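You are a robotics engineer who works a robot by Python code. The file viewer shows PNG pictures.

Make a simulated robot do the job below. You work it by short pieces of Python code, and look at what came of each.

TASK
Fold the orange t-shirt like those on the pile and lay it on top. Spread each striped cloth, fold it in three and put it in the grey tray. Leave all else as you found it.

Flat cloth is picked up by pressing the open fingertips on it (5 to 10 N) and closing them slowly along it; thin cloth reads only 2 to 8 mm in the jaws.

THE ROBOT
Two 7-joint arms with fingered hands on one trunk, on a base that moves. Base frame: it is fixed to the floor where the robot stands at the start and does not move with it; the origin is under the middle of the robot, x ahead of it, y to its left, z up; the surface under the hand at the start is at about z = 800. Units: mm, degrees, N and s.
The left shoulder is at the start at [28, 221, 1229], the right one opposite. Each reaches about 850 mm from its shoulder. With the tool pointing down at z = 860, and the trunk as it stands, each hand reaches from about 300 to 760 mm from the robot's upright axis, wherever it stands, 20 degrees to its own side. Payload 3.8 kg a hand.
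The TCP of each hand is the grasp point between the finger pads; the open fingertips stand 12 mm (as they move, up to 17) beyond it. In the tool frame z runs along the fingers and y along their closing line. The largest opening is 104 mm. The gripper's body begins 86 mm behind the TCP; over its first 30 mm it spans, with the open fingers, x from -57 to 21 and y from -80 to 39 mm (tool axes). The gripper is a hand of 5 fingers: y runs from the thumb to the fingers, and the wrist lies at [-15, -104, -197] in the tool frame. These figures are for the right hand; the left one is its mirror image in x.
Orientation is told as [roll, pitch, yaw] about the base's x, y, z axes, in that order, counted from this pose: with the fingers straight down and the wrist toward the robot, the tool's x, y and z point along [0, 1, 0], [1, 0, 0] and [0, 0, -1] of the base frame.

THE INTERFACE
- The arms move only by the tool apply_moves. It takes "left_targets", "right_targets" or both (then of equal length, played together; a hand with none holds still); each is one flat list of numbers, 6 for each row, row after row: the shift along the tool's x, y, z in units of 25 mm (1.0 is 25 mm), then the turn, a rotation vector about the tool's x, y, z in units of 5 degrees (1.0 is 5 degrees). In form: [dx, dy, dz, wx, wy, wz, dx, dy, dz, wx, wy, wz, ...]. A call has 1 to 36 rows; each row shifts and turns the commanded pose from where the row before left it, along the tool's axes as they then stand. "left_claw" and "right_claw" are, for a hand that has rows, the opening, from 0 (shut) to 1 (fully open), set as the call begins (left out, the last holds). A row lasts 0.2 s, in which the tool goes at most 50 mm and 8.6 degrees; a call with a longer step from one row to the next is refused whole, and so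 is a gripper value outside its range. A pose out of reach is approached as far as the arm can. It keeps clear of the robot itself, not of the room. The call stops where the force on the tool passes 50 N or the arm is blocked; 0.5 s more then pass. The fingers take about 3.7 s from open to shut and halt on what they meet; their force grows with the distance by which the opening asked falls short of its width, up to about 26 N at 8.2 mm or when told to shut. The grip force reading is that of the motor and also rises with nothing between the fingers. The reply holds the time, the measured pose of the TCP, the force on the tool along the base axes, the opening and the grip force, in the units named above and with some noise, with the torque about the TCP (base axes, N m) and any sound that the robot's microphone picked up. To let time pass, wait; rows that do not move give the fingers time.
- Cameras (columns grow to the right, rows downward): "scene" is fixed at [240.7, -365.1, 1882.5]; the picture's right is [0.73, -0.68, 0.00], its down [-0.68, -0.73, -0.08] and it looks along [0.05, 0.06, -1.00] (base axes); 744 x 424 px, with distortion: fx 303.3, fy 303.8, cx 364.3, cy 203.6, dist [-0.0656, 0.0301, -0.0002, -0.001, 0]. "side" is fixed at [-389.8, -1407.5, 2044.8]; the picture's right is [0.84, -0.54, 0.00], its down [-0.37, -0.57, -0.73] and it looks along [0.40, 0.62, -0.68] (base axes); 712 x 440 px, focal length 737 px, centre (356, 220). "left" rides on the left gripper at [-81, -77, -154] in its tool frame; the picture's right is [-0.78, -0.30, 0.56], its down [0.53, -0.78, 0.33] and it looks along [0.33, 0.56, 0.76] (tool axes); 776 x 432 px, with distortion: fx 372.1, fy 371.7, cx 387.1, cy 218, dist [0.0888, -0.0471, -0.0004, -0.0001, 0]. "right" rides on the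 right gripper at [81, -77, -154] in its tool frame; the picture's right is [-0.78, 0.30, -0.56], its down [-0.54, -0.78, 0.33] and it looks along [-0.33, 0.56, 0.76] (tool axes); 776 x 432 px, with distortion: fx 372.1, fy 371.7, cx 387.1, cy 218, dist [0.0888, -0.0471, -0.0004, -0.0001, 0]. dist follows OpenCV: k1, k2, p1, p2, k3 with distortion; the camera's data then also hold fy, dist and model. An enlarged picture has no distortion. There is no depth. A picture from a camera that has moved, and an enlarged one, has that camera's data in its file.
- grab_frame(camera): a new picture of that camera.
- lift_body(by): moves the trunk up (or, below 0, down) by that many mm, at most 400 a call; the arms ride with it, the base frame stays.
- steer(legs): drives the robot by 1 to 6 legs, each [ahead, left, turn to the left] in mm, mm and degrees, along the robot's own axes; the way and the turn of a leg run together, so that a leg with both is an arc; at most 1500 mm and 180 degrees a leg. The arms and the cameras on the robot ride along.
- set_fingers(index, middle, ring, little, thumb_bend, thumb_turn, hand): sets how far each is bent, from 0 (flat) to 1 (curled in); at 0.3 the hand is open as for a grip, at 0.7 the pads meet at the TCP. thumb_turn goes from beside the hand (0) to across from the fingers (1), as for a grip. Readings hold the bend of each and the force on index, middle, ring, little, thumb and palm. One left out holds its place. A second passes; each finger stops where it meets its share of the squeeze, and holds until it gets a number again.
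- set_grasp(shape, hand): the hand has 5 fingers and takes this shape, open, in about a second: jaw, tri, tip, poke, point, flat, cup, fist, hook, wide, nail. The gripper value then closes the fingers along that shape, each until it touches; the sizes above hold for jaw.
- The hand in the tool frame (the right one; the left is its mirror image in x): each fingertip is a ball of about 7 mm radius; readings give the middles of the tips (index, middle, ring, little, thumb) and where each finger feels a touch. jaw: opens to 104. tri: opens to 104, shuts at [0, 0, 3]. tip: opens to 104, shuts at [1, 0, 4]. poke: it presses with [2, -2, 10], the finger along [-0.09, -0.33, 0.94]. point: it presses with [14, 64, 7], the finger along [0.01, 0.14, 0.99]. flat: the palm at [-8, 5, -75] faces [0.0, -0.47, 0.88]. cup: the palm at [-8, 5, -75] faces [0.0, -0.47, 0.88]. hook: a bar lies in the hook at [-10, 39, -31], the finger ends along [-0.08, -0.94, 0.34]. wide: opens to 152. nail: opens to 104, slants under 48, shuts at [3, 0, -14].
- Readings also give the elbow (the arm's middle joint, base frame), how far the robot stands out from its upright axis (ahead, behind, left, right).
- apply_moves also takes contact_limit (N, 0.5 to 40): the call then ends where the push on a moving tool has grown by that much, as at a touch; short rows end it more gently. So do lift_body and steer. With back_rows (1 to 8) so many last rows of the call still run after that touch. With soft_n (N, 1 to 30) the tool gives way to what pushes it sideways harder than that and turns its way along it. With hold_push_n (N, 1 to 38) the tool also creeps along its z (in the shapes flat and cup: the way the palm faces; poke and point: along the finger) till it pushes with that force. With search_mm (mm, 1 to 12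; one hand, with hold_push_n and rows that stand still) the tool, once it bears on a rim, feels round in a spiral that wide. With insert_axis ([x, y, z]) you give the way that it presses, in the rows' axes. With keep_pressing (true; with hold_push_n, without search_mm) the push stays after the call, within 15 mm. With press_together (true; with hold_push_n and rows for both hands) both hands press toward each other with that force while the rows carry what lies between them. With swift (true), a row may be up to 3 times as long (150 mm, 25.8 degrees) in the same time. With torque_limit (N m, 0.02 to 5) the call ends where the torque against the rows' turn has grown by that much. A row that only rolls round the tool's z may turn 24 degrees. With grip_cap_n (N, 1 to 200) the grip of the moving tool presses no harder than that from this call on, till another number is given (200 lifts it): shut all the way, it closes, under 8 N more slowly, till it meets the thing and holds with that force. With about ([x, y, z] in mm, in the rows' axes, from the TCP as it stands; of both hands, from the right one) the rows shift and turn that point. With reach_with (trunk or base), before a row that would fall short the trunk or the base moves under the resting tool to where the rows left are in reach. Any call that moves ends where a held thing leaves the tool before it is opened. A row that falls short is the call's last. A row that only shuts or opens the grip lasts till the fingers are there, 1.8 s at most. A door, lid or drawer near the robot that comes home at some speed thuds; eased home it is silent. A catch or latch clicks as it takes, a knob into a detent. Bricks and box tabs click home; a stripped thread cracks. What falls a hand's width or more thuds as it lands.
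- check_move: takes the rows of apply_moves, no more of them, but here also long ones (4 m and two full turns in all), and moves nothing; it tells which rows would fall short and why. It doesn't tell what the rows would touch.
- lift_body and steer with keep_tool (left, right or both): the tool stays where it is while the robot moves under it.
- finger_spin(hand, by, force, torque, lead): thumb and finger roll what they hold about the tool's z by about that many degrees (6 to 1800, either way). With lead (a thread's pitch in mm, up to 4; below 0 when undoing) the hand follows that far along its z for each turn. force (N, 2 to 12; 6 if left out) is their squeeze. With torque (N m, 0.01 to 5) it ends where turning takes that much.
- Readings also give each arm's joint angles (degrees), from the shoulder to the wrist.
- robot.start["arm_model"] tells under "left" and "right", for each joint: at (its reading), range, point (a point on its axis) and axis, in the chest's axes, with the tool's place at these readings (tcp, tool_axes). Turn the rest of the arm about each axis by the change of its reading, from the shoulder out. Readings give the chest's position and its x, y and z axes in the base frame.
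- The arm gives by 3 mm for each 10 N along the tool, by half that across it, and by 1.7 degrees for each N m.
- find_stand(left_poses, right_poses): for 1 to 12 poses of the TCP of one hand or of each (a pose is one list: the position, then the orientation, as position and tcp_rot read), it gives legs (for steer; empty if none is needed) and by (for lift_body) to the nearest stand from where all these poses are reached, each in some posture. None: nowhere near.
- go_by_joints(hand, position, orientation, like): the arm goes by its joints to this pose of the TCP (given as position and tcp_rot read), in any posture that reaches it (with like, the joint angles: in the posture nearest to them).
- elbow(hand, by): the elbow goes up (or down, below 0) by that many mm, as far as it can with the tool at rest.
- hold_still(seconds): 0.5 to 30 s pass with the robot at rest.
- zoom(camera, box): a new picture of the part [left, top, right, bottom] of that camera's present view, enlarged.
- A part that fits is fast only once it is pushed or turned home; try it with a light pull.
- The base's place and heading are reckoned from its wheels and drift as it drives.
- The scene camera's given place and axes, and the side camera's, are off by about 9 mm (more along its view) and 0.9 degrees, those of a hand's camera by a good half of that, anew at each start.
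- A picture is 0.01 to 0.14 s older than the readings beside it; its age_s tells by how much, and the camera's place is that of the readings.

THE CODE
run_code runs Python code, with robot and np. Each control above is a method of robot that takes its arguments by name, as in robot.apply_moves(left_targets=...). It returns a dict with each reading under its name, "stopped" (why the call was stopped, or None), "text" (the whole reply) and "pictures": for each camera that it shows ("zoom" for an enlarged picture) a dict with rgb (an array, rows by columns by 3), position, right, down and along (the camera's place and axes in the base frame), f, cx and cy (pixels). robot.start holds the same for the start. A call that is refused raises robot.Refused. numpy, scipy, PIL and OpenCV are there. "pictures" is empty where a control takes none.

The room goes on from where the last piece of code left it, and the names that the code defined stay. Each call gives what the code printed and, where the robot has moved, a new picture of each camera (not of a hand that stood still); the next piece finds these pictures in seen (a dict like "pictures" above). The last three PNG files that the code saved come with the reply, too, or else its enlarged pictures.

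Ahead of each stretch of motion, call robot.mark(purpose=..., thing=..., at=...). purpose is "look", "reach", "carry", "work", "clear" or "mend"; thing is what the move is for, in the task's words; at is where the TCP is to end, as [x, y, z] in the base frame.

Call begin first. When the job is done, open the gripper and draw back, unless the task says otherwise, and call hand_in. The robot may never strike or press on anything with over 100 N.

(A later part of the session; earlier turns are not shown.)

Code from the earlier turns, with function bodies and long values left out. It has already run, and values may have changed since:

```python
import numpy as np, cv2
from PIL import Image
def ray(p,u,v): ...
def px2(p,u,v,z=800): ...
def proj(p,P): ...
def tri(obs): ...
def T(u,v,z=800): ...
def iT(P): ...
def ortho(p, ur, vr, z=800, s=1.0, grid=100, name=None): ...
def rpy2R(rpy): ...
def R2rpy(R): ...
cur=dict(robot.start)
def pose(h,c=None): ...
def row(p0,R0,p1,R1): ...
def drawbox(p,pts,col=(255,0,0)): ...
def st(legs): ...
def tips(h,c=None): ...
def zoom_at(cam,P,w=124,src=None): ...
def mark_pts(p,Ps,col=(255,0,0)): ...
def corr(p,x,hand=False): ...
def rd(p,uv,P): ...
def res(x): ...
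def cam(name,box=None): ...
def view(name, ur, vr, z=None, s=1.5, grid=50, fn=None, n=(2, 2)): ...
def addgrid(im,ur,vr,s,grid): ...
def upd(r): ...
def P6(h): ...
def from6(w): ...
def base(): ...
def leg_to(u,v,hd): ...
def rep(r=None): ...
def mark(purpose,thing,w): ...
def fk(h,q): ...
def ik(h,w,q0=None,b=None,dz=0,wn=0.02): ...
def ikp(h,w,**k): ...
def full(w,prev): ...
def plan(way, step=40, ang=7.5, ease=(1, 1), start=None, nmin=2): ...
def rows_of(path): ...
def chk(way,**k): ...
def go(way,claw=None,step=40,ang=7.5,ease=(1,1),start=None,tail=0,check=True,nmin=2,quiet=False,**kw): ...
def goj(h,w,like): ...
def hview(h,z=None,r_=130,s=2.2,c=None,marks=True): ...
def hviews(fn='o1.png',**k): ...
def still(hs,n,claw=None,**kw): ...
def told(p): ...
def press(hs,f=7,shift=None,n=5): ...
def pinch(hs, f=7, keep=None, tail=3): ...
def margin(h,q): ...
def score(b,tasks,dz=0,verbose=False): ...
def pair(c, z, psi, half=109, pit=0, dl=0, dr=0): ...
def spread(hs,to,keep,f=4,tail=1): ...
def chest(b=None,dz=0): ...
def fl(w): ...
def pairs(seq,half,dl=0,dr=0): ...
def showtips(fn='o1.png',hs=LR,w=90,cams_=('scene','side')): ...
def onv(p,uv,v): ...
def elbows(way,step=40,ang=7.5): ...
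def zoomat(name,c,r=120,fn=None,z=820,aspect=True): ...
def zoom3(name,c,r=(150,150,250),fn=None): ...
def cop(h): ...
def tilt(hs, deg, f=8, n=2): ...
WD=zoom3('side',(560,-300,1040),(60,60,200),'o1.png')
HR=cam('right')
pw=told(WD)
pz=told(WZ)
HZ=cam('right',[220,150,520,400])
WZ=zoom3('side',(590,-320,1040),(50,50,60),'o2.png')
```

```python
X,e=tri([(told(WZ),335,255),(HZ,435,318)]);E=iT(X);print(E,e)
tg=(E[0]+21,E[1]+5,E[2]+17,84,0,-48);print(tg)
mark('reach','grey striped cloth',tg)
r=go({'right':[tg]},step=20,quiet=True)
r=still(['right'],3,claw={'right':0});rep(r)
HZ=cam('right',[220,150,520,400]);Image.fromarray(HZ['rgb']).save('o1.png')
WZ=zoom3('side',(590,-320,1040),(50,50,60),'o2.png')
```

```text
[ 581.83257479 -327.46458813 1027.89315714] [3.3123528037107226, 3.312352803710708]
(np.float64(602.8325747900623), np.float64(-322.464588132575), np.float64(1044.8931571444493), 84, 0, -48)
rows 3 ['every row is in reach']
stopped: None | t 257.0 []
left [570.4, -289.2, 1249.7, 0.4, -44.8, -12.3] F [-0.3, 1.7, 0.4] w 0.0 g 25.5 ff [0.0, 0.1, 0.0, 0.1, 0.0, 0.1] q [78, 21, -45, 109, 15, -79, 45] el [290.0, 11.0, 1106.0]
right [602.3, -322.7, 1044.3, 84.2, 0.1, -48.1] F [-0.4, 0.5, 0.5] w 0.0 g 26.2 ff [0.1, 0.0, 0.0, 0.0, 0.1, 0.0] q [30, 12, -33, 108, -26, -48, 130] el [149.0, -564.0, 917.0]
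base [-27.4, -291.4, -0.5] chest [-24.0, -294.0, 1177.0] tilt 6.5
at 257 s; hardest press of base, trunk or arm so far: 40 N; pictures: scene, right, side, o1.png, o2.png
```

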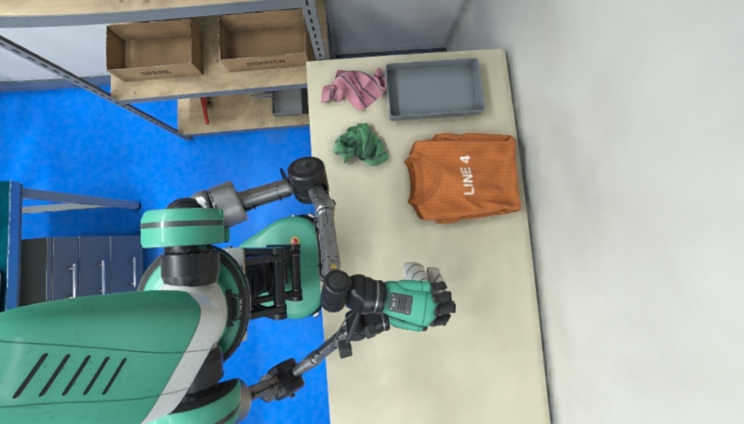

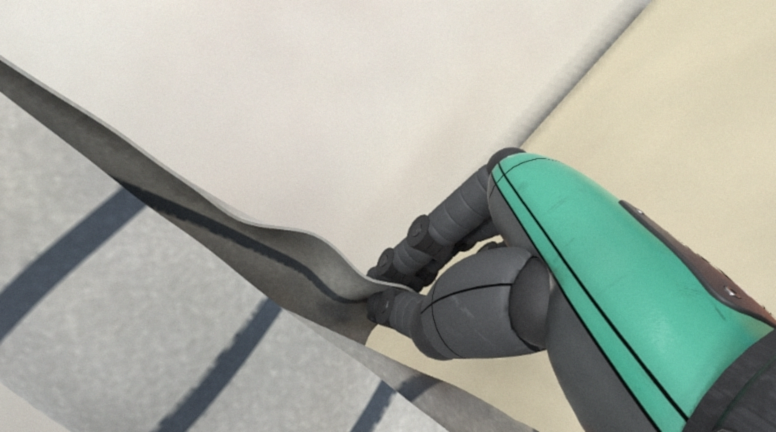

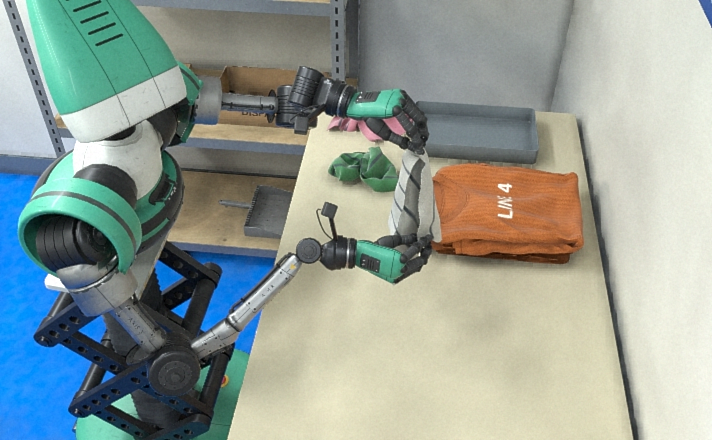

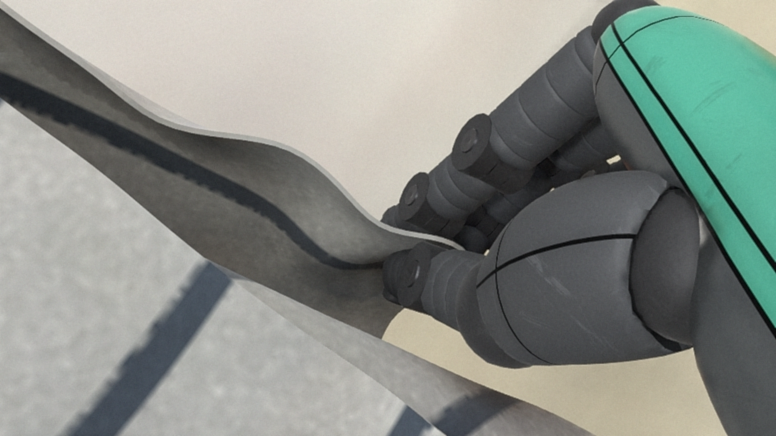

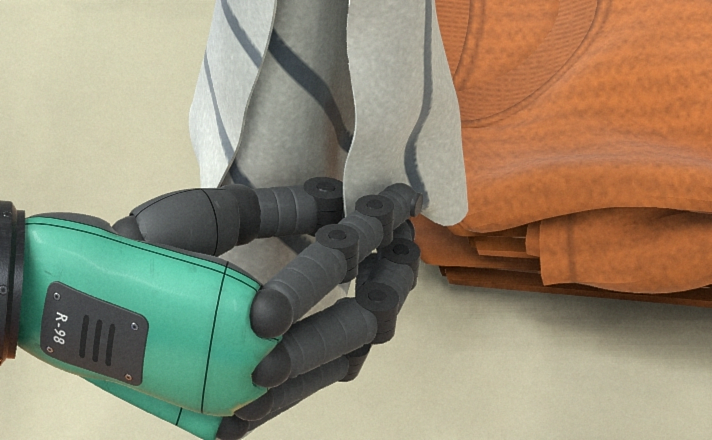

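```python
def swing(L1,R1,d1,n=4):
    L0,R0=P6('left'),P6('right');L1=np.array(L1,float);R1=np.array(R1,float)
    m0=(L0[:3]+R0[:3])/2;m1=(L1[:3]+R1[:3])/2;a=L0[:3]-R0[:3];b=L1[:3]-R1[:3];d0=np.linalg.norm(a);a/=d0;b/=np.linalg.norm(b)
    om=np.arccos(a@b);Ls=[];Rs=[]
    for t in np.linspace(0,1,n+1)[1:]:
        e=(np.sin((1-t)*om)*a+np.sin(t*om)*b)/np.sin(om);d=d0+(d1-d0)*t-12*np.sin(np.pi*t);m=m0+(m1-m0)*t
        Ls.append(tuple(np.r_[m+e*d/2,L0[3:]+(L1[3:]-L0[3:])*t]));Rs.append(tuple(np.r_[m-e*d/2,R0[3:]+(R1[3:]-R0[3:])*t]))
    return {'left':Ls,'right':Rs}
way=swing((680,-250,1115,0,-25,-65),(680,-462,1115,0,-45,5),212)
mark('work','grey striped cloth',(680,-356,1115))
elbows(way)
r=go(way,step=30,ang=6,tail=2)
WZ=zoom3('side',(680,-356,980),(80,150,170),'o1.png');WS=zoom3('scene',(680,-356,980),(120,180,150),'o2.png')
```

```text
left elbow v max 54.0 v min -30.0 z min 1102.0 last [307.0, -30.0, 1157.0]
right elbow v max -567.0 v min -616.0 z min 918.0 last [225.0, -616.0, 995.0]
rows 18 ['every row is in reach']
stopped: None | t 261.7 []
left [680.1, -252.2, 1115.2, 0.1, -25.4, -65.4] F [-0.1, -0.3, 0.0] w 0.3 g 26.3 ff [0.0, 0.0, 0.0, 0.1, 0.1, 0.1] q [88, 11, -36, 38, 89, -70, -52] el [307.0, -34.0, 1152.0]
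right [680.8, -461.7, 1114.8, -0.4, -44.9, 5.3] F [0.1, 0.7, 0.0] w 0.0 g 25.7 ff [0.0, 0.0, 0.1, 0.0, 0.1, 0.0] q [70, 42, -54, 97, 13, -48, 55] el [227.0, -696.0, 1084.0]
base [-27.4, -291.4, -0.5] chest [-24.0, -294.0, 1177.0] tilt 6.5
at 262 s; hardest press of base, trunk or arm so far: 40 N; pictures: scene, right, left, side, o1.png, o2.png
```

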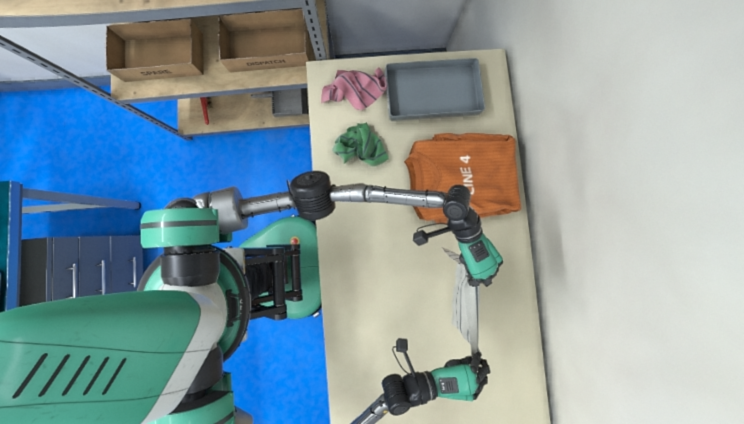

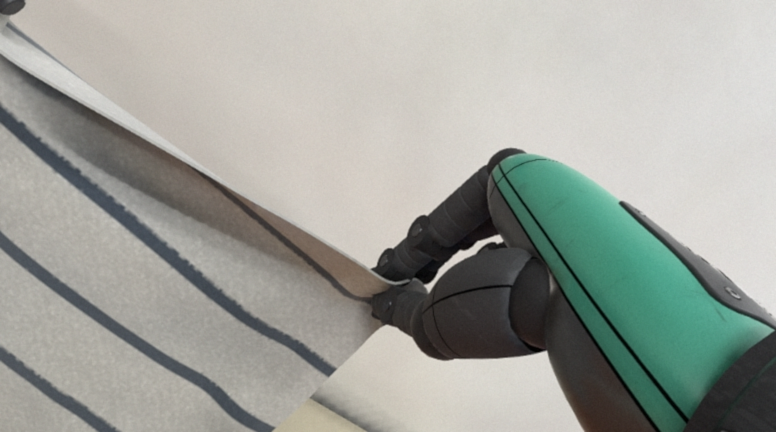

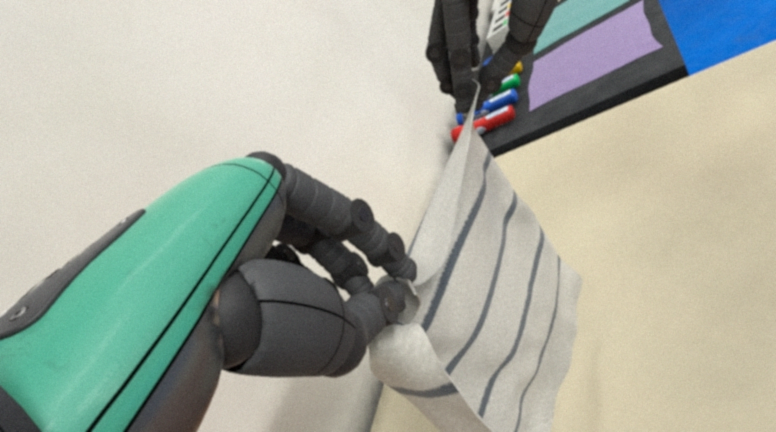

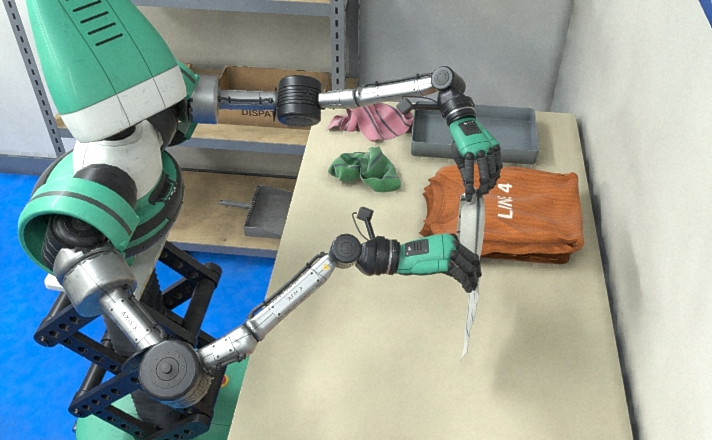

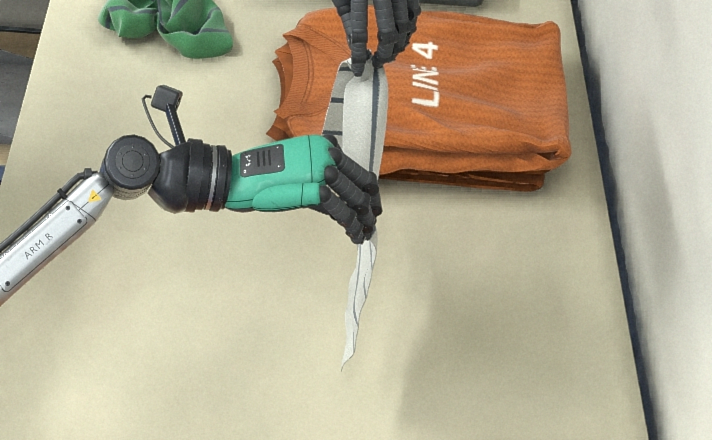

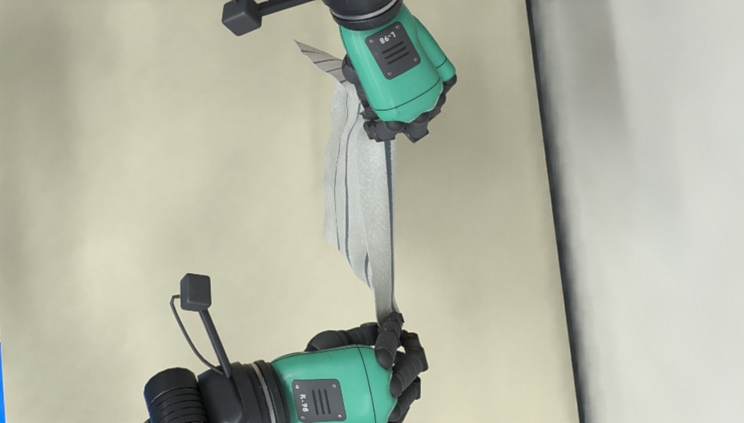

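```python
pz=told(WZ);ps=told(WS)
for v in (-500,-480,-460): print(np.round(onv(pz,(342,372),v)))
for z in (830,850,870): print(z,np.round(iT(px2(ps,295,40,z))),np.round(iT(px2(ps,326,238,z))))
HL=cam('left')
X,e=tri([(pz,342,372),(HL,582,276)]);print(iT(X),e)
for w in [(385,-252,812,0,0,-80),(385,-252,812,0,0,-90),(520,-252,930,0,-10,-80),(650,-252,1060,0,-20,-75)]: ikp('left',w)
for w in [(385,-463,822,0,-30,0),(400,-463,822,0,-30,10),(400,-463,822,0,-20,10)]: ikp('right',w)
```

```text
[ 680. -500.  917.]
[ 682. -480.  890.]
[ 684. -460.  863.]
830 [ 680. -209.  830.] [ 694. -467.  830.]
850 [ 675. -207.  850.] [ 689. -460.  850.]
870 [ 670. -205.  870.] [ 684. -454.  870.]
[ 686.88616087 -448.45299675  847.93497329] [1.4410662280893172, 1.4410662280893398]
left [385, -252, 812, 0, 0, -80] err 0.0 q [24, 25, -30, 110, 56, -82, -40] el [122.0, 35.0, 921.0]
left [385, -252, 812, 0, 0, -90] err 0.0 q [27, 24, -31, 106, 61, -85, -49] el [137.0, 32.0, 926.0]
left [520, -252, 930, 0, -10, -80] err 0.0 q [49, 17, -25, 84, 70, -86, -47] el [228.0, 0.0, 983.0]
left [650, -252, 1060, 0, -20, -75] err 0.0 q [81, 6, -20, 38, 73, -83, -61] el [306.0, -55.0, 1123.0]
right [385, -463, 822, 0, -30, 0] err 0.0 q [-15, 42, -27, 134, -34, -50, 65] el [-47.0, -700.0, 953.0]
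right [400, -463, 822, 0, -30, 10] err 0.0 q [-18, 40, -17, 132, -18, -36, 48] el [-56.0, -695.0, 952.0]
right [400, -463, 822, 0, -20, 10] err 0.0 q [-11, 40, -18, 133, -1, -50, 37] el [-29.0, -696.0, 945.0]
at 265 s; hardest press of base, trunk or arm so far: 40 N; pictures: none, as the robot has not moved
```

```python
mark('work','grey striped cloth',(398,-356,816))
seq=[(655,1062,-22,-78,-43),(560,982,-12,-85,-38),(470,897,-5,-86,-30),(422,843,0,-86,-27),(398,814,0,-86,-25)]
way={'left':[(u,-252,z,0,pl,yl) for u,z,pl,yl,pr in seq],'right':[(u,-463,z+(7 if z<850 else 2),0,pr,5) for u,z,pl,yl,pr in seq]}
r=go(way,step=25,ang=6)
view('scene',(300,760),(-580,-140),z=806,s=1.8,fn='o2.png');hviews(z=799,r_=100,s=2.5)
WZ=zoom3('side',(520,-356,820),(170,170,30),'o3.png')
```

```text
rows 19 ['every row is in reach']
stopped: None | t 269.4 []
left [398.2, -252.1, 814.4, 0.1, -0.2, -85.9] F [-1.1, -1.5, -0.2] w 0.3 g 26.4 ff [0.0, 0.0, 0.0, 0.1, 0.0, 0.0] q [43, 39, -52, 105, 74, -68, -39] el [176.0, 90.0, 988.0]
right [397.3, -462.7, 821.3, 0.2, -24.9, 5.1] F [1.2, 1.2, 0.1] w 0.0 g 26.0 ff [0.0, 0.1, 0.0, 0.0, 0.0, 0.0] q [26, 67, -64, 134, -21, -58, 87] el [70.0, -773.0, 1044.0]
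base [-27.4, -291.4, -0.5] chest [-24.0, -294.0, 1177.0] tilt 6.5
at 269 s; hardest press of base, trunk or arm so far: 40 N; pictures: scene, right, left, side, o2.png, o1.png, o3.png
```

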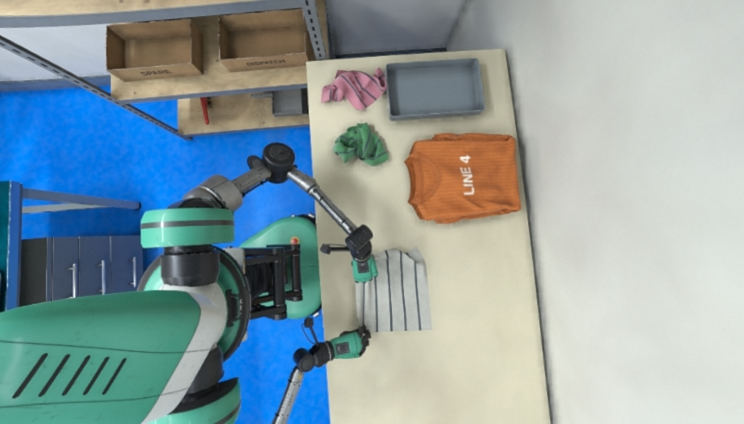

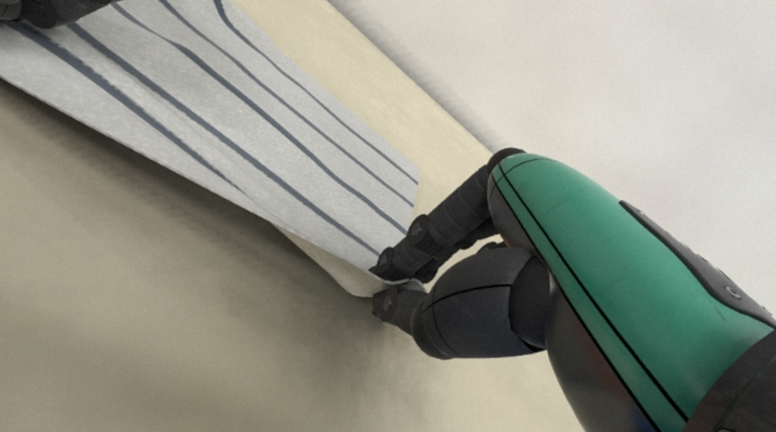

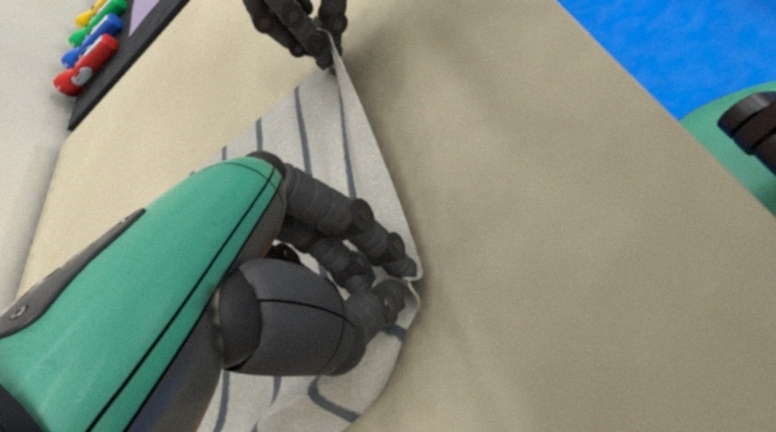

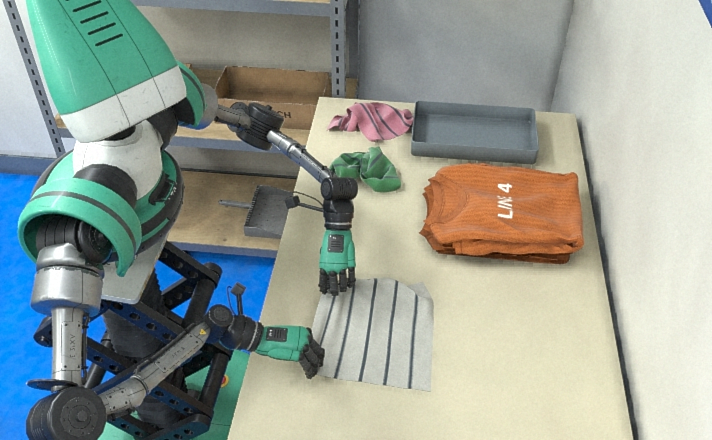

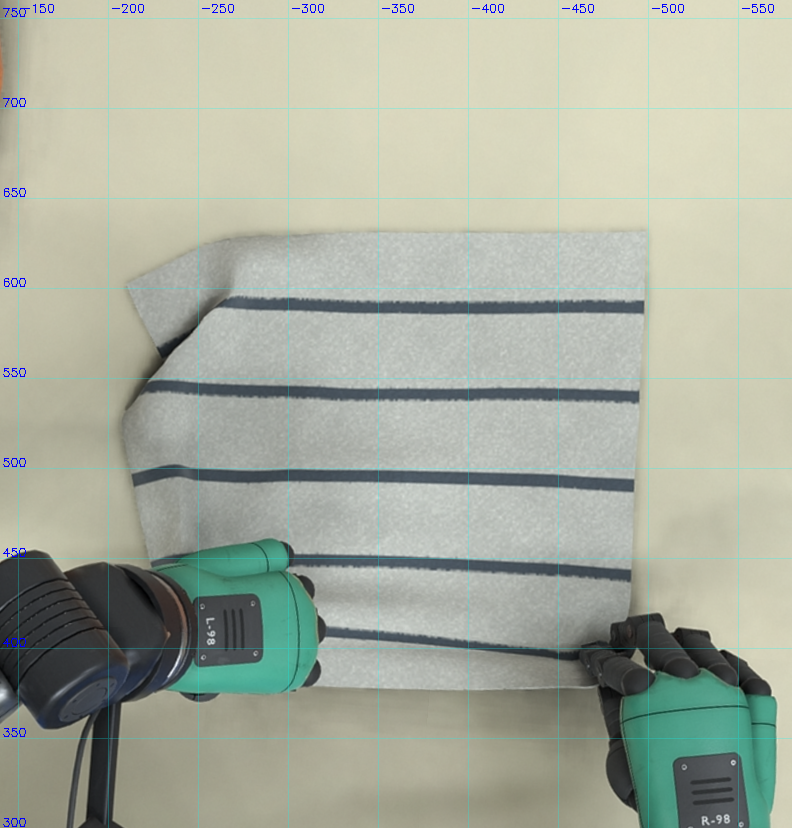

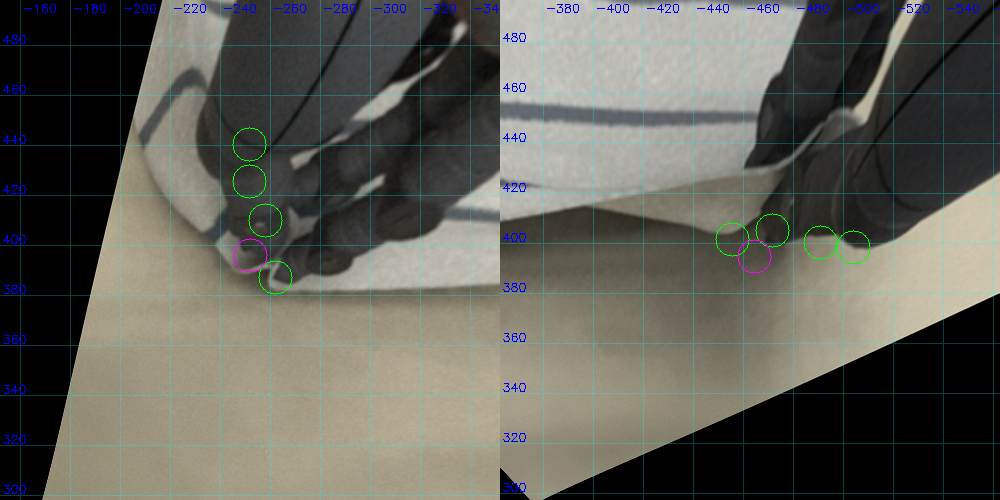

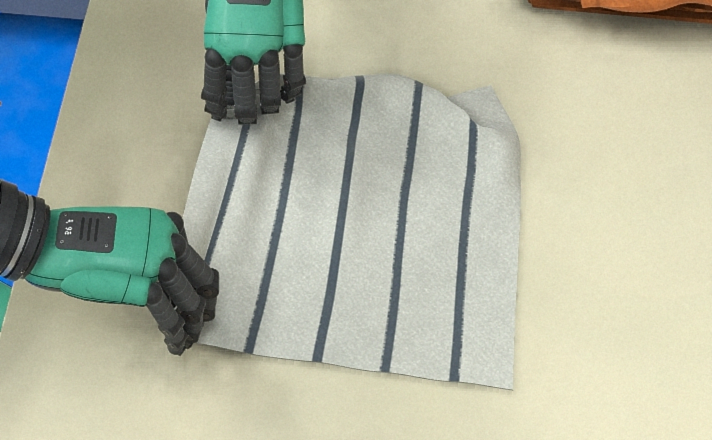

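```python
mark('clear','grey striped cloth',(390,-230,850))
w={'left':[(397,-250,811,0,0,-86),(396,-232,811,0,0,-86)],'right':[(396,-463,821,0,-25,5),(392,-464,821,0,-25,5)]}
r=go(w,claw={'left':0.4,'right':0.26},nmin=9,ease=(0,0),check=False)
if r['stopped']: r=go({h:[w[h][-1]] for h in w},nmin=5,ease=(0,0),check=False)
Image.fromarray(cam('left')['rgb']).save('o3.png')
w={'left':[(396,-226,825,0,0,-84),(440,-220,880,0,0,-70)],'right':[(366,-470,826,0,-18,5),(385,-485,885,0,-8,5)]}
r=go(w,step=25)
view('scene',(300,760),(-580,-140),z=806,s=1.8,fn='o2.png')
WZ=zoom3('side',(520,-356,820),(170,170,30),'o1.png')
```

```text
stopped: None | t 271.6 []
left [395.8, -231.2, 810.7, 0.1, 0.3, -85.9] F [0.1, 0.0, -0.3] w 42.9 g 0.1 ff [0.0, 0.0, 0.0, 0.0, 0.1, 0.1] q [42, 42, -51, 106, 76, -67, -41] el [167.0, 102.0, 992.0]
right [392.6, -463.4, 821.4, 0.2, -24.9, 4.6] F [-0.1, 0.0, 0.1] w 27.4 g 0.1 ff [0.0, 0.0, 0.1, 0.1, 0.0, 0.1] q [25, 67, -64, 134, -21, -59, 87] el [68.0, -774.0, 1045.0]
base [-27.4, -291.4, -0.5] chest [-24.0, -294.0, 1177.0] tilt 6.5
rows 7 ['every row is in reach']
stopped: None | t 273.6 []
left [440.4, -220.2, 880.3, -0.2, 0.0, -70.1] F [0.2, 0.0, -0.1] w 42.9 g 0.0 ff [0.0, 0.0, 0.1, 0.0, 0.0, 0.1] q [47, 42, -46, 107, 72, -70, -23] el [185.0, 105.0, 1010.0]
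right [384.4, -485.3, 885.7, -0.1, -8.2, 5.0] F [-0.2, 0.0, 0.0] w 27.4 g 0.0 ff [0.1, 0.0, 0.1, 0.1, 0.0, 0.0] q [38, 74, -55, 141, 23, -66, 68] el [81.0, -790.0, 1093.0]
base [-27.4, -291.4, -0.5] chest [-24.0, -294.0, 1177.0] tilt 6.5
at 274 s; hardest press of base, trunk or arm so far: 40 N; pictures: scene, right, left, side, o3.png, o2.png, o1.png
```

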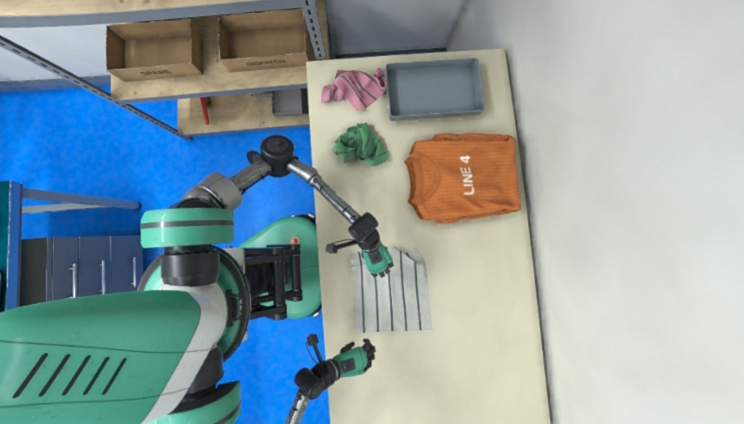

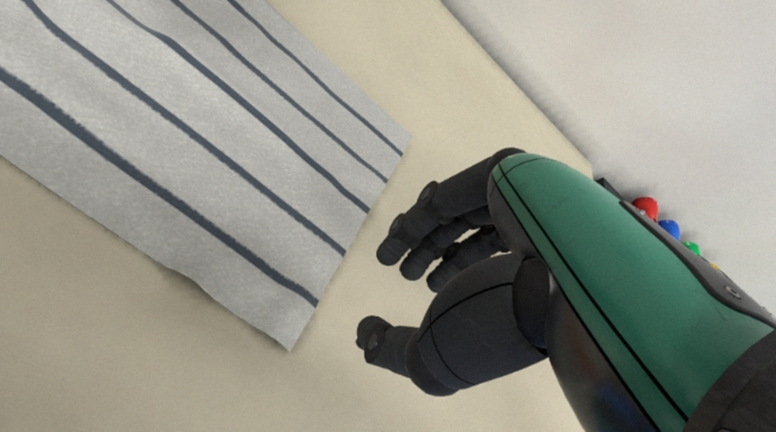

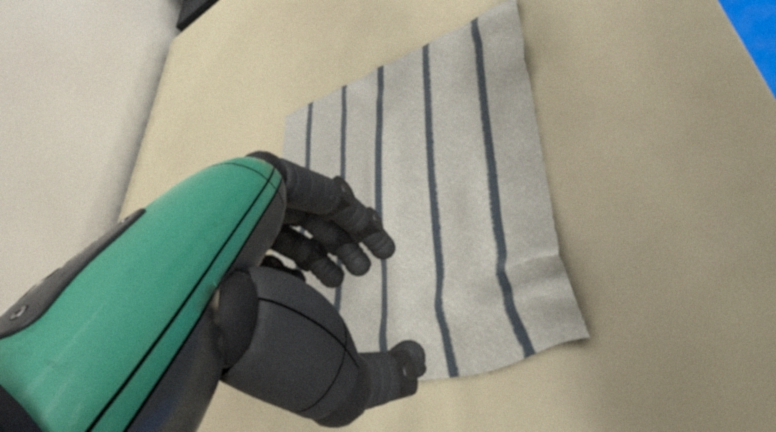

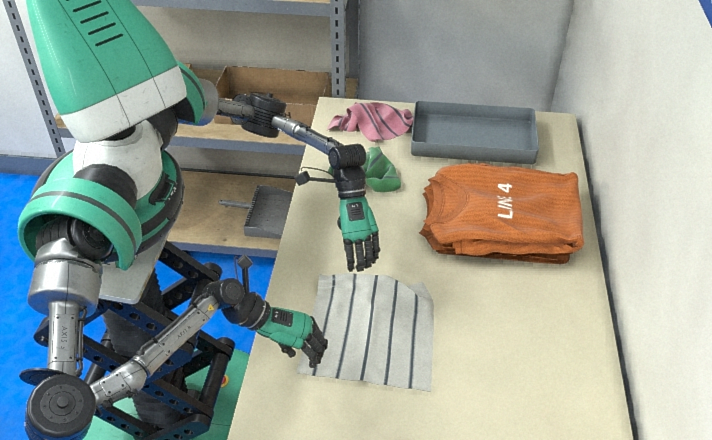

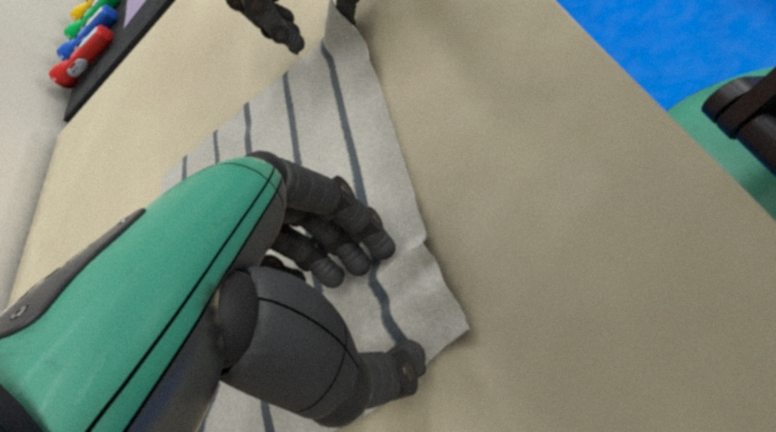

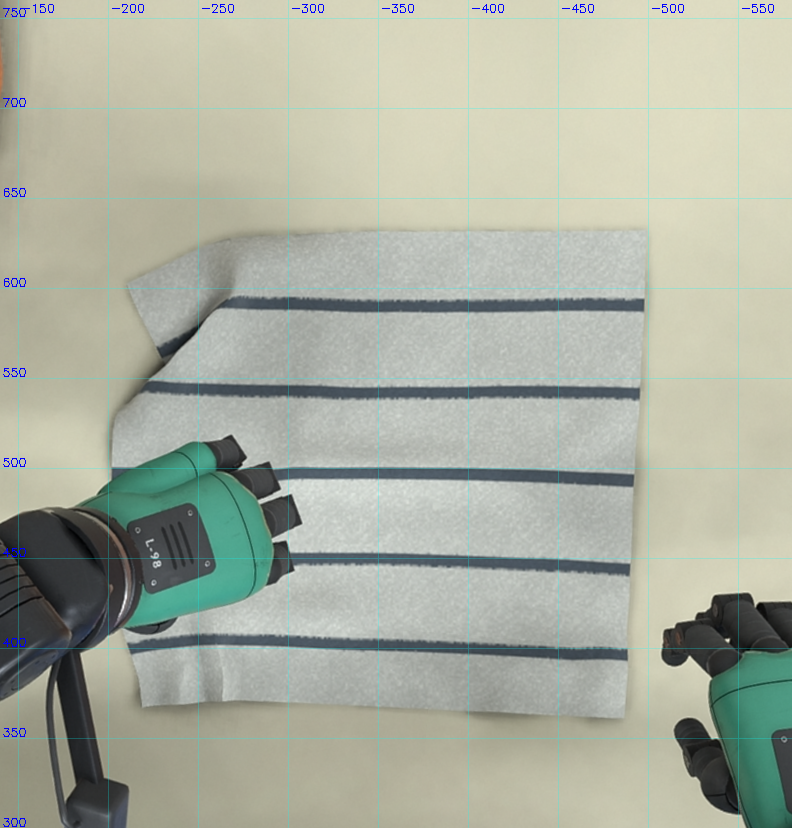

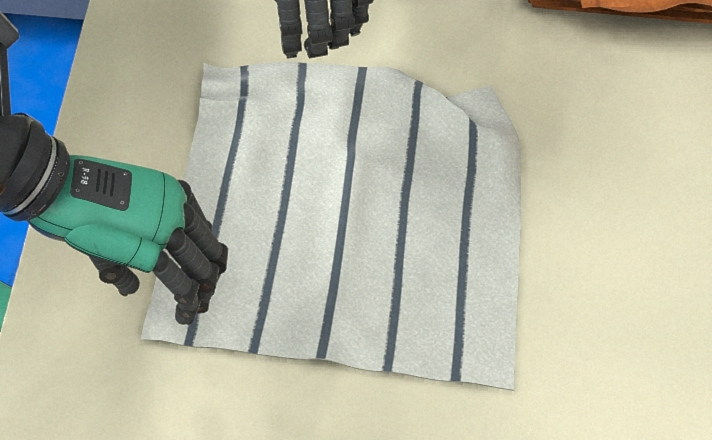

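```python
for b in [(-27,-291,0),(30,-291,0),(50,-291,0),(50,-340,0)]:
  for dz in (0,-62):
    toL=[('left',(606,-385,809,0,0,-85)),('left',(608,-205,818,0,-15,-85)),('right',(390,-385,809,0,0,88)),('right',(390,-205,818,0,15,88))]
    toR=[('left',(608,-290,809,0,0,-85)),('left',(606,-472,818,0,15,-85)),('right',(390,-290,809,0,0,88)),('right',(390,-472,818,0,-15,88))]
    print(b,dz,'toL',score(b,toL,dz),'toR',score(b,toR,dz))
for b in [(110,60,0),(110,0,0),(80,60,0),(110,30,8)]:
    print(b,score(b,[('left',(820,358,815,0,0,-30)),('left',(820,358,815,0,0,-50)),('left',(820,358,815,0,-10,-40)),('right',(615,358,815,0,0,50)),('right',(615,358,815,0,0,80))],-62,verbose=True))
```

```text
(-27, -291, 0) 0 toL [-48. -10.  30.  23.] toR [ -19. -117.   31.   33.]
(-27, -291, 0) -62 toL [-10.  27.  26.  18.] toR [ 21. -84.  26.  31.]
(30, -291, 0) 0 toL [15. 33. 26. 21.] toR [ 25. -52.  30.  31.]
(30, -291, 0) -62 toL [18. 29. 17. 16.] toR [ 28. -21.  21.  22.]
(50, -291, 0) 0 toL [18. 33. 22. 20.] toR [ 28. -30.  26.  28.]
(50, -291, 0) -62 toL [20. 30. 13. 16.] toR [27. -1. 17. 18.]
(50, -340, 0) 0 toL [23. 31. 23. 21.] toR [31.  3. 30. 25.]
(50, -340, 0) -62 toL [26. 28. 14. 17.] toR [25. 10. 22. 15.]
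left (820, 358, 815, 0, 0, -30) 0 [66, 22, -16, 46, 47, -70, -37] [412.0, 382.0, 981.0]
left (820, 358, 815, 0, 0, -50) 3 [84, 17, -16, 12, 54, -71, -71] [447.0, 358.0, 1061.0]
left (820, 358, 815, 0, -10, -40) 0 [64, 25, -14, 45, 63, -67, -54] [402.0, 396.0, 974.0]
right (615, 358, 815, 0, 0, 50) 0 [75, -23, -73, 48, 43, -58, 19] [406.0, -23.0, 1008.0]
right (615, 358, 815, 0, 0, 80) 5 [87, -23, -89, 37, 94, -48, -26] [419.0, -22.0, 1051.0]
(110, 60, 0) [ 26. -14.  25.  -0. -11.]
left (820, 358, 815, 0, 0, -30) 0 [73, 25, -14, 32, 51, -69, -48] [420.0, 334.0, 1011.0]
left (820, 358, 815, 0, 0, -50) 14 [84, 22, -17, 11, 58, -71, -76] [439.0, 322.0, 1063.0]
left (820, 358, 815, 0, -10, -40) 0 [73, 27, -13, 27, 66, -68, -66] [416.0, 344.0, 1014.0]
right (615, 358, 815, 0, 0, 50) 35 [83, -23, -90, 49, 55, -43, 32] [415.0, -82.0, 1036.0]
right (615, 358, 815, 0, 0, 80) 40 [85, -23, -90, 42, 86, -39, -18] [417.0, -82.0, 1042.0]
(110, 0, 0) [ 12. -37.   7. -70. -81.]
left (820, 358, 815, 0, 0, -30) 0 [84, 15, -16, 14, 47, -61, -49] [418.0, 349.0, 1056.0]
left (820, 358, 815, 0, 0, -50) 21 [85, 17, -19, 11, 57, -65, -71] [419.0, 353.0, 1062.0]
left (820, 358, 815, 0, -10, -40) 1 [82, 18, -15, 13, 63, -61, -68] [413.0, 364.0, 1049.0]
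right (615, 358, 815, 0, 0, 50) 7 [86, -23, -90, 41, 65, -47, 20] [389.0, -22.0, 1048.0]
right (615, 358, 815, 0, 0, 80) 17 [87, -23, -90, 33, 97, -46, -31] [389.0, -22.0, 1052.0]
(80, 60, 0) [ -7. -50.  -9. -13. -35.]
left (820, 358, 815, 0, 0, -30) 5 [85, 9, -17, 11, 48, -60, -52] [416.0, 333.0, 1062.0]
left (820, 358, 815, 0, 0, -50) 25 [85, 11, -20, 11, 57, -65, -73] [415.0, 338.0, 1062.0]
left (820, 358, 815, 0, -10, -40) 6 [83, 12, -16, 11, 63, -61, -71] [410.0, 348.0, 1052.0]
right (615, 358, 815, 0, 0, 50) 0 [71, -19, -64, 51, 34, -62, 21] [420.0, -30.0, 992.0]
right (615, 358, 815, 0, 0, 80) 0 [77, -21, -62, 36, 63, -58, -24] [426.0, -19.0, 1019.0]
(110, 30, 8) [-18. -60. -21.   4.   1.]
at 274 s; hardest press of base, trunk or arm so far: 40 N; pictures: none, as the robot has not moved
```

```python
SP=[(-15,15,-15,25),(-17,30,-60,35),(-17,-10,-100,45),(-15,-55,-140,42),(-15,-104,-197,55),(0,-45,-45,18),(81,-77,-154,28),(45,-85,-160,12)]
def spheres(h,w,el):
    p,R=from6(w);s=-1 if h=='left' else 1
    S=[np.r_[iT(p+R@np.array([s*a,b,c])),r_] for a,b,c,r_ in SP]
    wr=S[4][:3]
    for t in np.linspace(0.15,0.85,7): S.append(np.r_[wr+(el-wr)*t,30])
    S.append(np.r_[el,72]);return np.array(S)
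def clear2(wl,wr,b=None,dz=0):
    ql,el_,eL=ik('left',wl,b=b,dz=dz);qr,er_,eR=ik('right',wr,b=b,dz=dz)
    A,B=spheres('left',wl,eL),spheres('right',wr,eR)
    D=np.linalg.norm(A[:,None,:3]-B[None,:,:3],axis=2)-A[:,None,3]-B[None,:,3]
    i,j=np.unravel_index(D.argmin(),D.shape)
    return dict(mL=round(margin('left',ql)-2*el_),mR=round(margin('right',qr)-2*er_),gap=round(D.min()),ij=(int(i),int(j)),eL=eL.round().tolist(),eR=eR.round().tolist())
for b in [(110,100,0),(110,140,0),(100,120,5),(110,110,8),(90,150,0)]:
    for yl,pl,yr,pr in [(-35,-10,70,0),(-45,-15,80,0),(-20,0,80,0)]:
        print(b,(yl,pl,yr,pr),clear2((820,358,815,0,pl,yl),(615,358,815,0,pr,yr),b,-62))
print('option 1')
for b in [(60,100,35),(90,100,30),(100,120,25)]:
    for yl,pl,yr,pr in [(-10,0,60,-20),(-30,0,50,-15)]:
        print(b,(yl,pl,yr,pr),clear2((615,358,815,0,pl,yl),(820,358,815,0,pr,yr),b,-62))
```

```text
(110, 100, 0) (-35, -10, 70, 0) {'mL': 36, 'mR': 6, 'gap': 0, 'ij': (6, 2), 'eL': [390.0, 428.0, 950.0], 'eR': [408.0, -15.0, 977.0]}
(110, 100, 0) (-45, -15, 80, 0) {'mL': 28, 'mR': 5, 'gap': -3, 'ij': (6, 2), 'eL': [398.0, 429.0, 962.0], 'eR': [412.0, -9.0, 992.0]}
(110, 100, 0) (-20, 0, 80, 0) {'mL': 37, 'mR': 5, 'gap': 27, 'ij': (10, 2), 'eL': [402.0, 410.0, 956.0], 'eR': [412.0, -9.0, 992.0]}
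(110, 140, 0) (-35, -10, 70, 0) {'mL': 40, 'mR': 11, 'gap': 0, 'ij': (6, 2), 'eL': [391.0, 453.0, 942.0], 'eR': [398.0, -2.0, 945.0]}
(110, 140, 0) (-45, -15, 80, 0) {'mL': 33, 'mR': 10, 'gap': -3, 'ij': (6, 2), 'eL': [396.0, 456.0, 950.0], 'eR': [405.0, 2.0, 957.0]}
(110, 140, 0) (-20, 0, 80, 0) {'mL': 39, 'mR': 10, 'gap': 31, 'ij': (6, 3), 'eL': [405.0, 433.0, 951.0], 'eR': [405.0, 2.0, 957.0]}
(100, 120, 5) (-35, -10, 70, 0) {'mL': 23, 'mR': 13, 'gap': 0, 'ij': (6, 2), 'eL': [388.0, 422.0, 975.0], 'eR': [402.0, -4.0, 943.0]}
(100, 120, 5) (-45, -15, 80, 0) {'mL': 11, 'mR': 12, 'gap': -3, 'ij': (6, 2), 'eL': [399.0, 422.0, 997.0], 'eR': [408.0, -0.0, 955.0]}
(100, 120, 5) (-20, 0, 80, 0) {'mL': 23, 'mR': 12, 'gap': 31, 'ij': (6, 3), 'eL': [399.0, 404.0, 986.0], 'eR': [408.0, -0.0, 955.0]}
(110, 110, 8) (-35, -10, 70, 0) {'mL': 21, 'mR': 15, 'gap': 0, 'ij': (6, 2), 'eL': [389.0, 415.0, 980.0], 'eR': [413.0, -9.0, 931.0]}
(110, 110, 8) (-45, -15, 80, 0) {'mL': 7, 'mR': 14, 'gap': -3, 'ij': (6, 2), 'eL': [401.0, 414.0, 1006.0], 'eR': [420.0, -5.0, 941.0]}
(110, 110, 8) (-20, 0, 80, 0) {'mL': 21, 'mR': 14, 'gap': 31, 'ij': (6, 3), 'eL': [399.0, 397.0, 990.0], 'eR': [420.0, -5.0, 941.0]}
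(90, 150, 0) (-35, -10, 70, 0) {'mL': 31, 'mR': 11, 'gap': 0, 'ij': (6, 2), 'eL': [389.0, 447.0, 959.0], 'eR': [383.0, 8.0, 952.0]}
(90, 150, 0) (-45, -15, 80, 0) {'mL': 23, 'mR': 10, 'gap': -3, 'ij': (6, 2), 'eL': [395.0, 449.0, 971.0], 'eR': [390.0, 13.0, 966.0]}
(90, 150, 0) (-20, 0, 80, 0) {'mL': 30, 'mR': 10, 'gap': 31, 'ij': (6, 3), 'eL': [401.0, 427.0, 970.0], 'eR': [390.0, 13.0, 966.0]}
option 1
(60, 100, 35) (-10, 0, 60, -20) {'mL': 18, 'mR': 27, 'gap': 43, 'ij': (1, 6), 'eL': [196.0, 408.0, 931.0], 'eR': [476.0, 25.0, 956.0]}
(60, 100, 35) (-30, 0, 50, -15) {'mL': 17, 'mR': 30, 'gap': 20, 'ij': (2, 6), 'eL': [209.0, 414.0, 951.0], 'eR': [472.0, 34.0, 955.0]}
(90, 100, 30) (-10, 0, 60, -20) {'mL': 26, 'mR': 31, 'gap': 43, 'ij': (1, 6), 'eL': [208.0, 418.0, 896.0], 'eR': [484.0, 14.0, 946.0]}
(90, 100, 30) (-30, 0, 50, -15) {'mL': 26, 'mR': 33, 'gap': 20, 'ij': (2, 6), 'eL': [219.0, 427.0, 910.0], 'eR': [481.0, 24.0, 946.0]}
(100, 120, 25) (-10, 0, 60, -20) {'mL': 30, 'mR': 31, 'gap': 43, 'ij': (1, 6), 'eL': [217.0, 441.0, 880.0], 'eR': [480.0, 20.0, 947.0]}
(100, 120, 25) (-30, 0, 50, -15) {'mL': 32, 'mR': 29, 'gap': 20, 'ij': (2, 6), 'eL': [227.0, 452.0, 892.0], 'eR': [477.0, 29.0, 946.0]}
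at 274 s; hardest press of base, trunk or arm so far: 40 N; pictures: none, as the robot has not moved
```

```python
mark('reach','grey striped cloth',(626,-224,818))
r=upd(robot.steer(legs=[leg_to(35,-295,0)]));print(base())
way={'left':[(570,-220,892,0,-8,-42),(626,-224,897,0,-15,-20)],'right':[(410,-440,900,0,-3,45),(378,-383,900,0,0,87)]}
r=go(way,claw={'right':0.5},quiet=True)
r=upd(robot.lift_body(by=-62));rep(r)
hviews(z=799,r_=100,s=2.5)
```

```text
[ 3.91898534e+01 -2.99858509e+02 -1.55525871e-01]
rows 13 ['every row is in reach']
stopped: None | t 279.2 []
left [627.8, -224.5, 835.6, -0.1, -14.9, -20.0] F [0.3, 0.8, -0.5] w 42.9 g 0.1 ff [0.0, 0.0, 0.1, 0.0, 0.0, 0.0] q [39, 24, -32, 108, 20, -67, 20] el [249.0, 27.0, 875.0]
right [379.9, -383.8, 837.8, 0.1, -0.1, 87.0] F [-0.3, -0.1, -0.4] w 50.2 g 0.1 ff [0.1, 0.1, 0.0, 0.1, 0.1, 0.0] q [43, 58, -43, 134, 83, -70, -27] el [209.0, -756.0, 971.0]
base [39.9, -299.9, -0.2] chest [59.0, -298.0, 1112.0] tilt 10.9
at 279 s; hardest press of base, trunk or arm so far: 40 N; pictures: scene, right, left, side, o1.png
```

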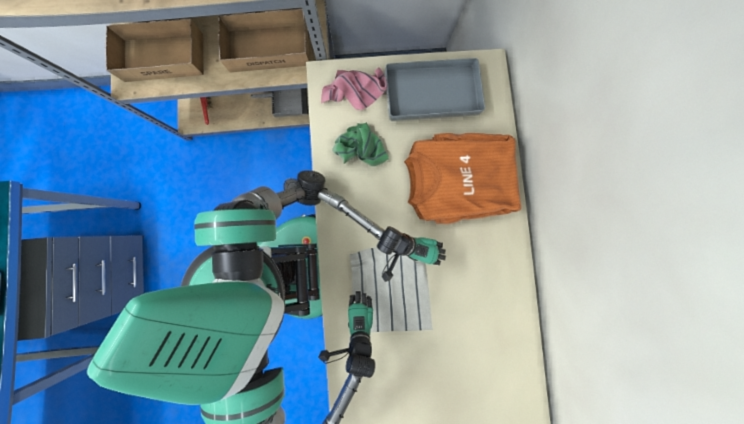

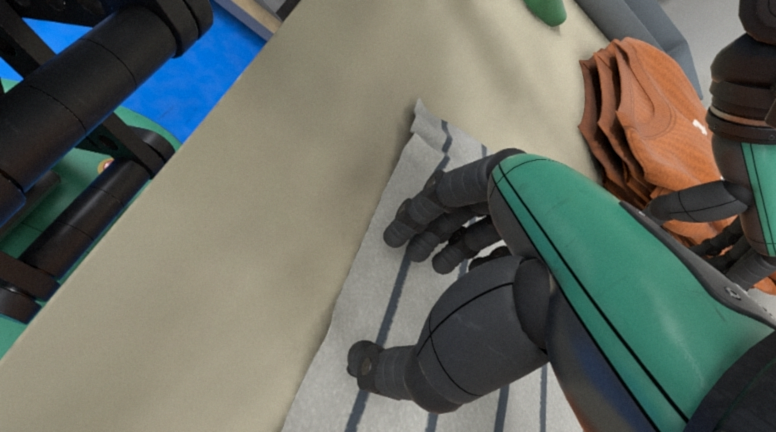

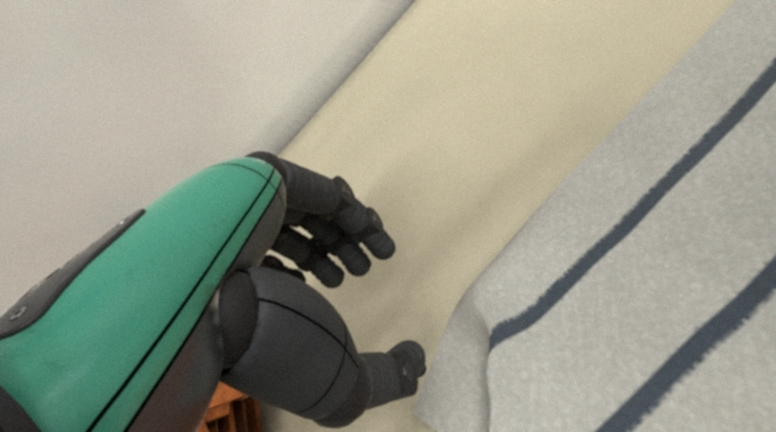

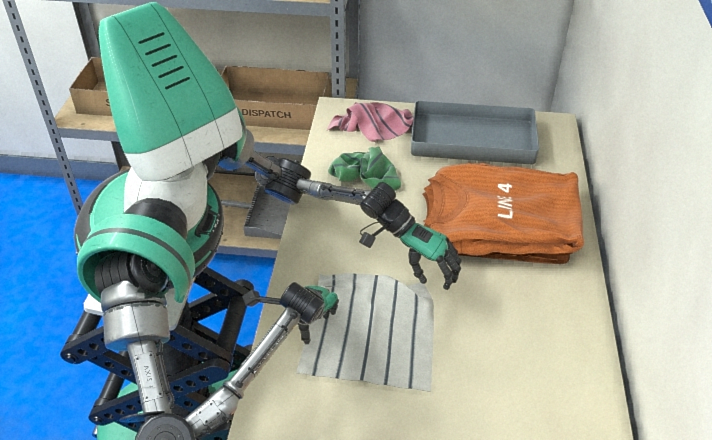

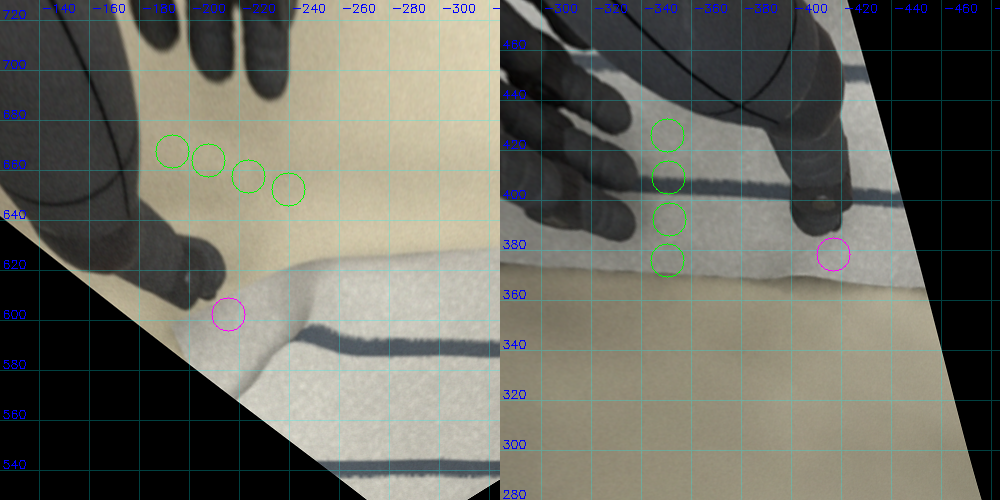

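```python
r=upd(robot.elbow(hand='left',by=70));print(iT(cur['left_elbow']),P6('left').round())
HL=cam('left');HR=cam('right')
WZ=zoom3('side',(500,-330,820),(170,170,30),'o1.png')
Image.fromarray(ortho(HR,(330,560),(-480,-170),799,3,grid=20)).save('o2.png')
Image.fromarray(ortho(WZ,(330,660),(-520,-170),805,2.6,grid=20)).save('o3.png')
```

```text
[278.19023721  86.16618781 939.        ] [ 628. -225.  834.   -0.  -15.  -20.]
at 280 s; hardest press of base, trunk or arm so far: 40 N; pictures: scene, side, o1.png, o2.png, o3.png
```

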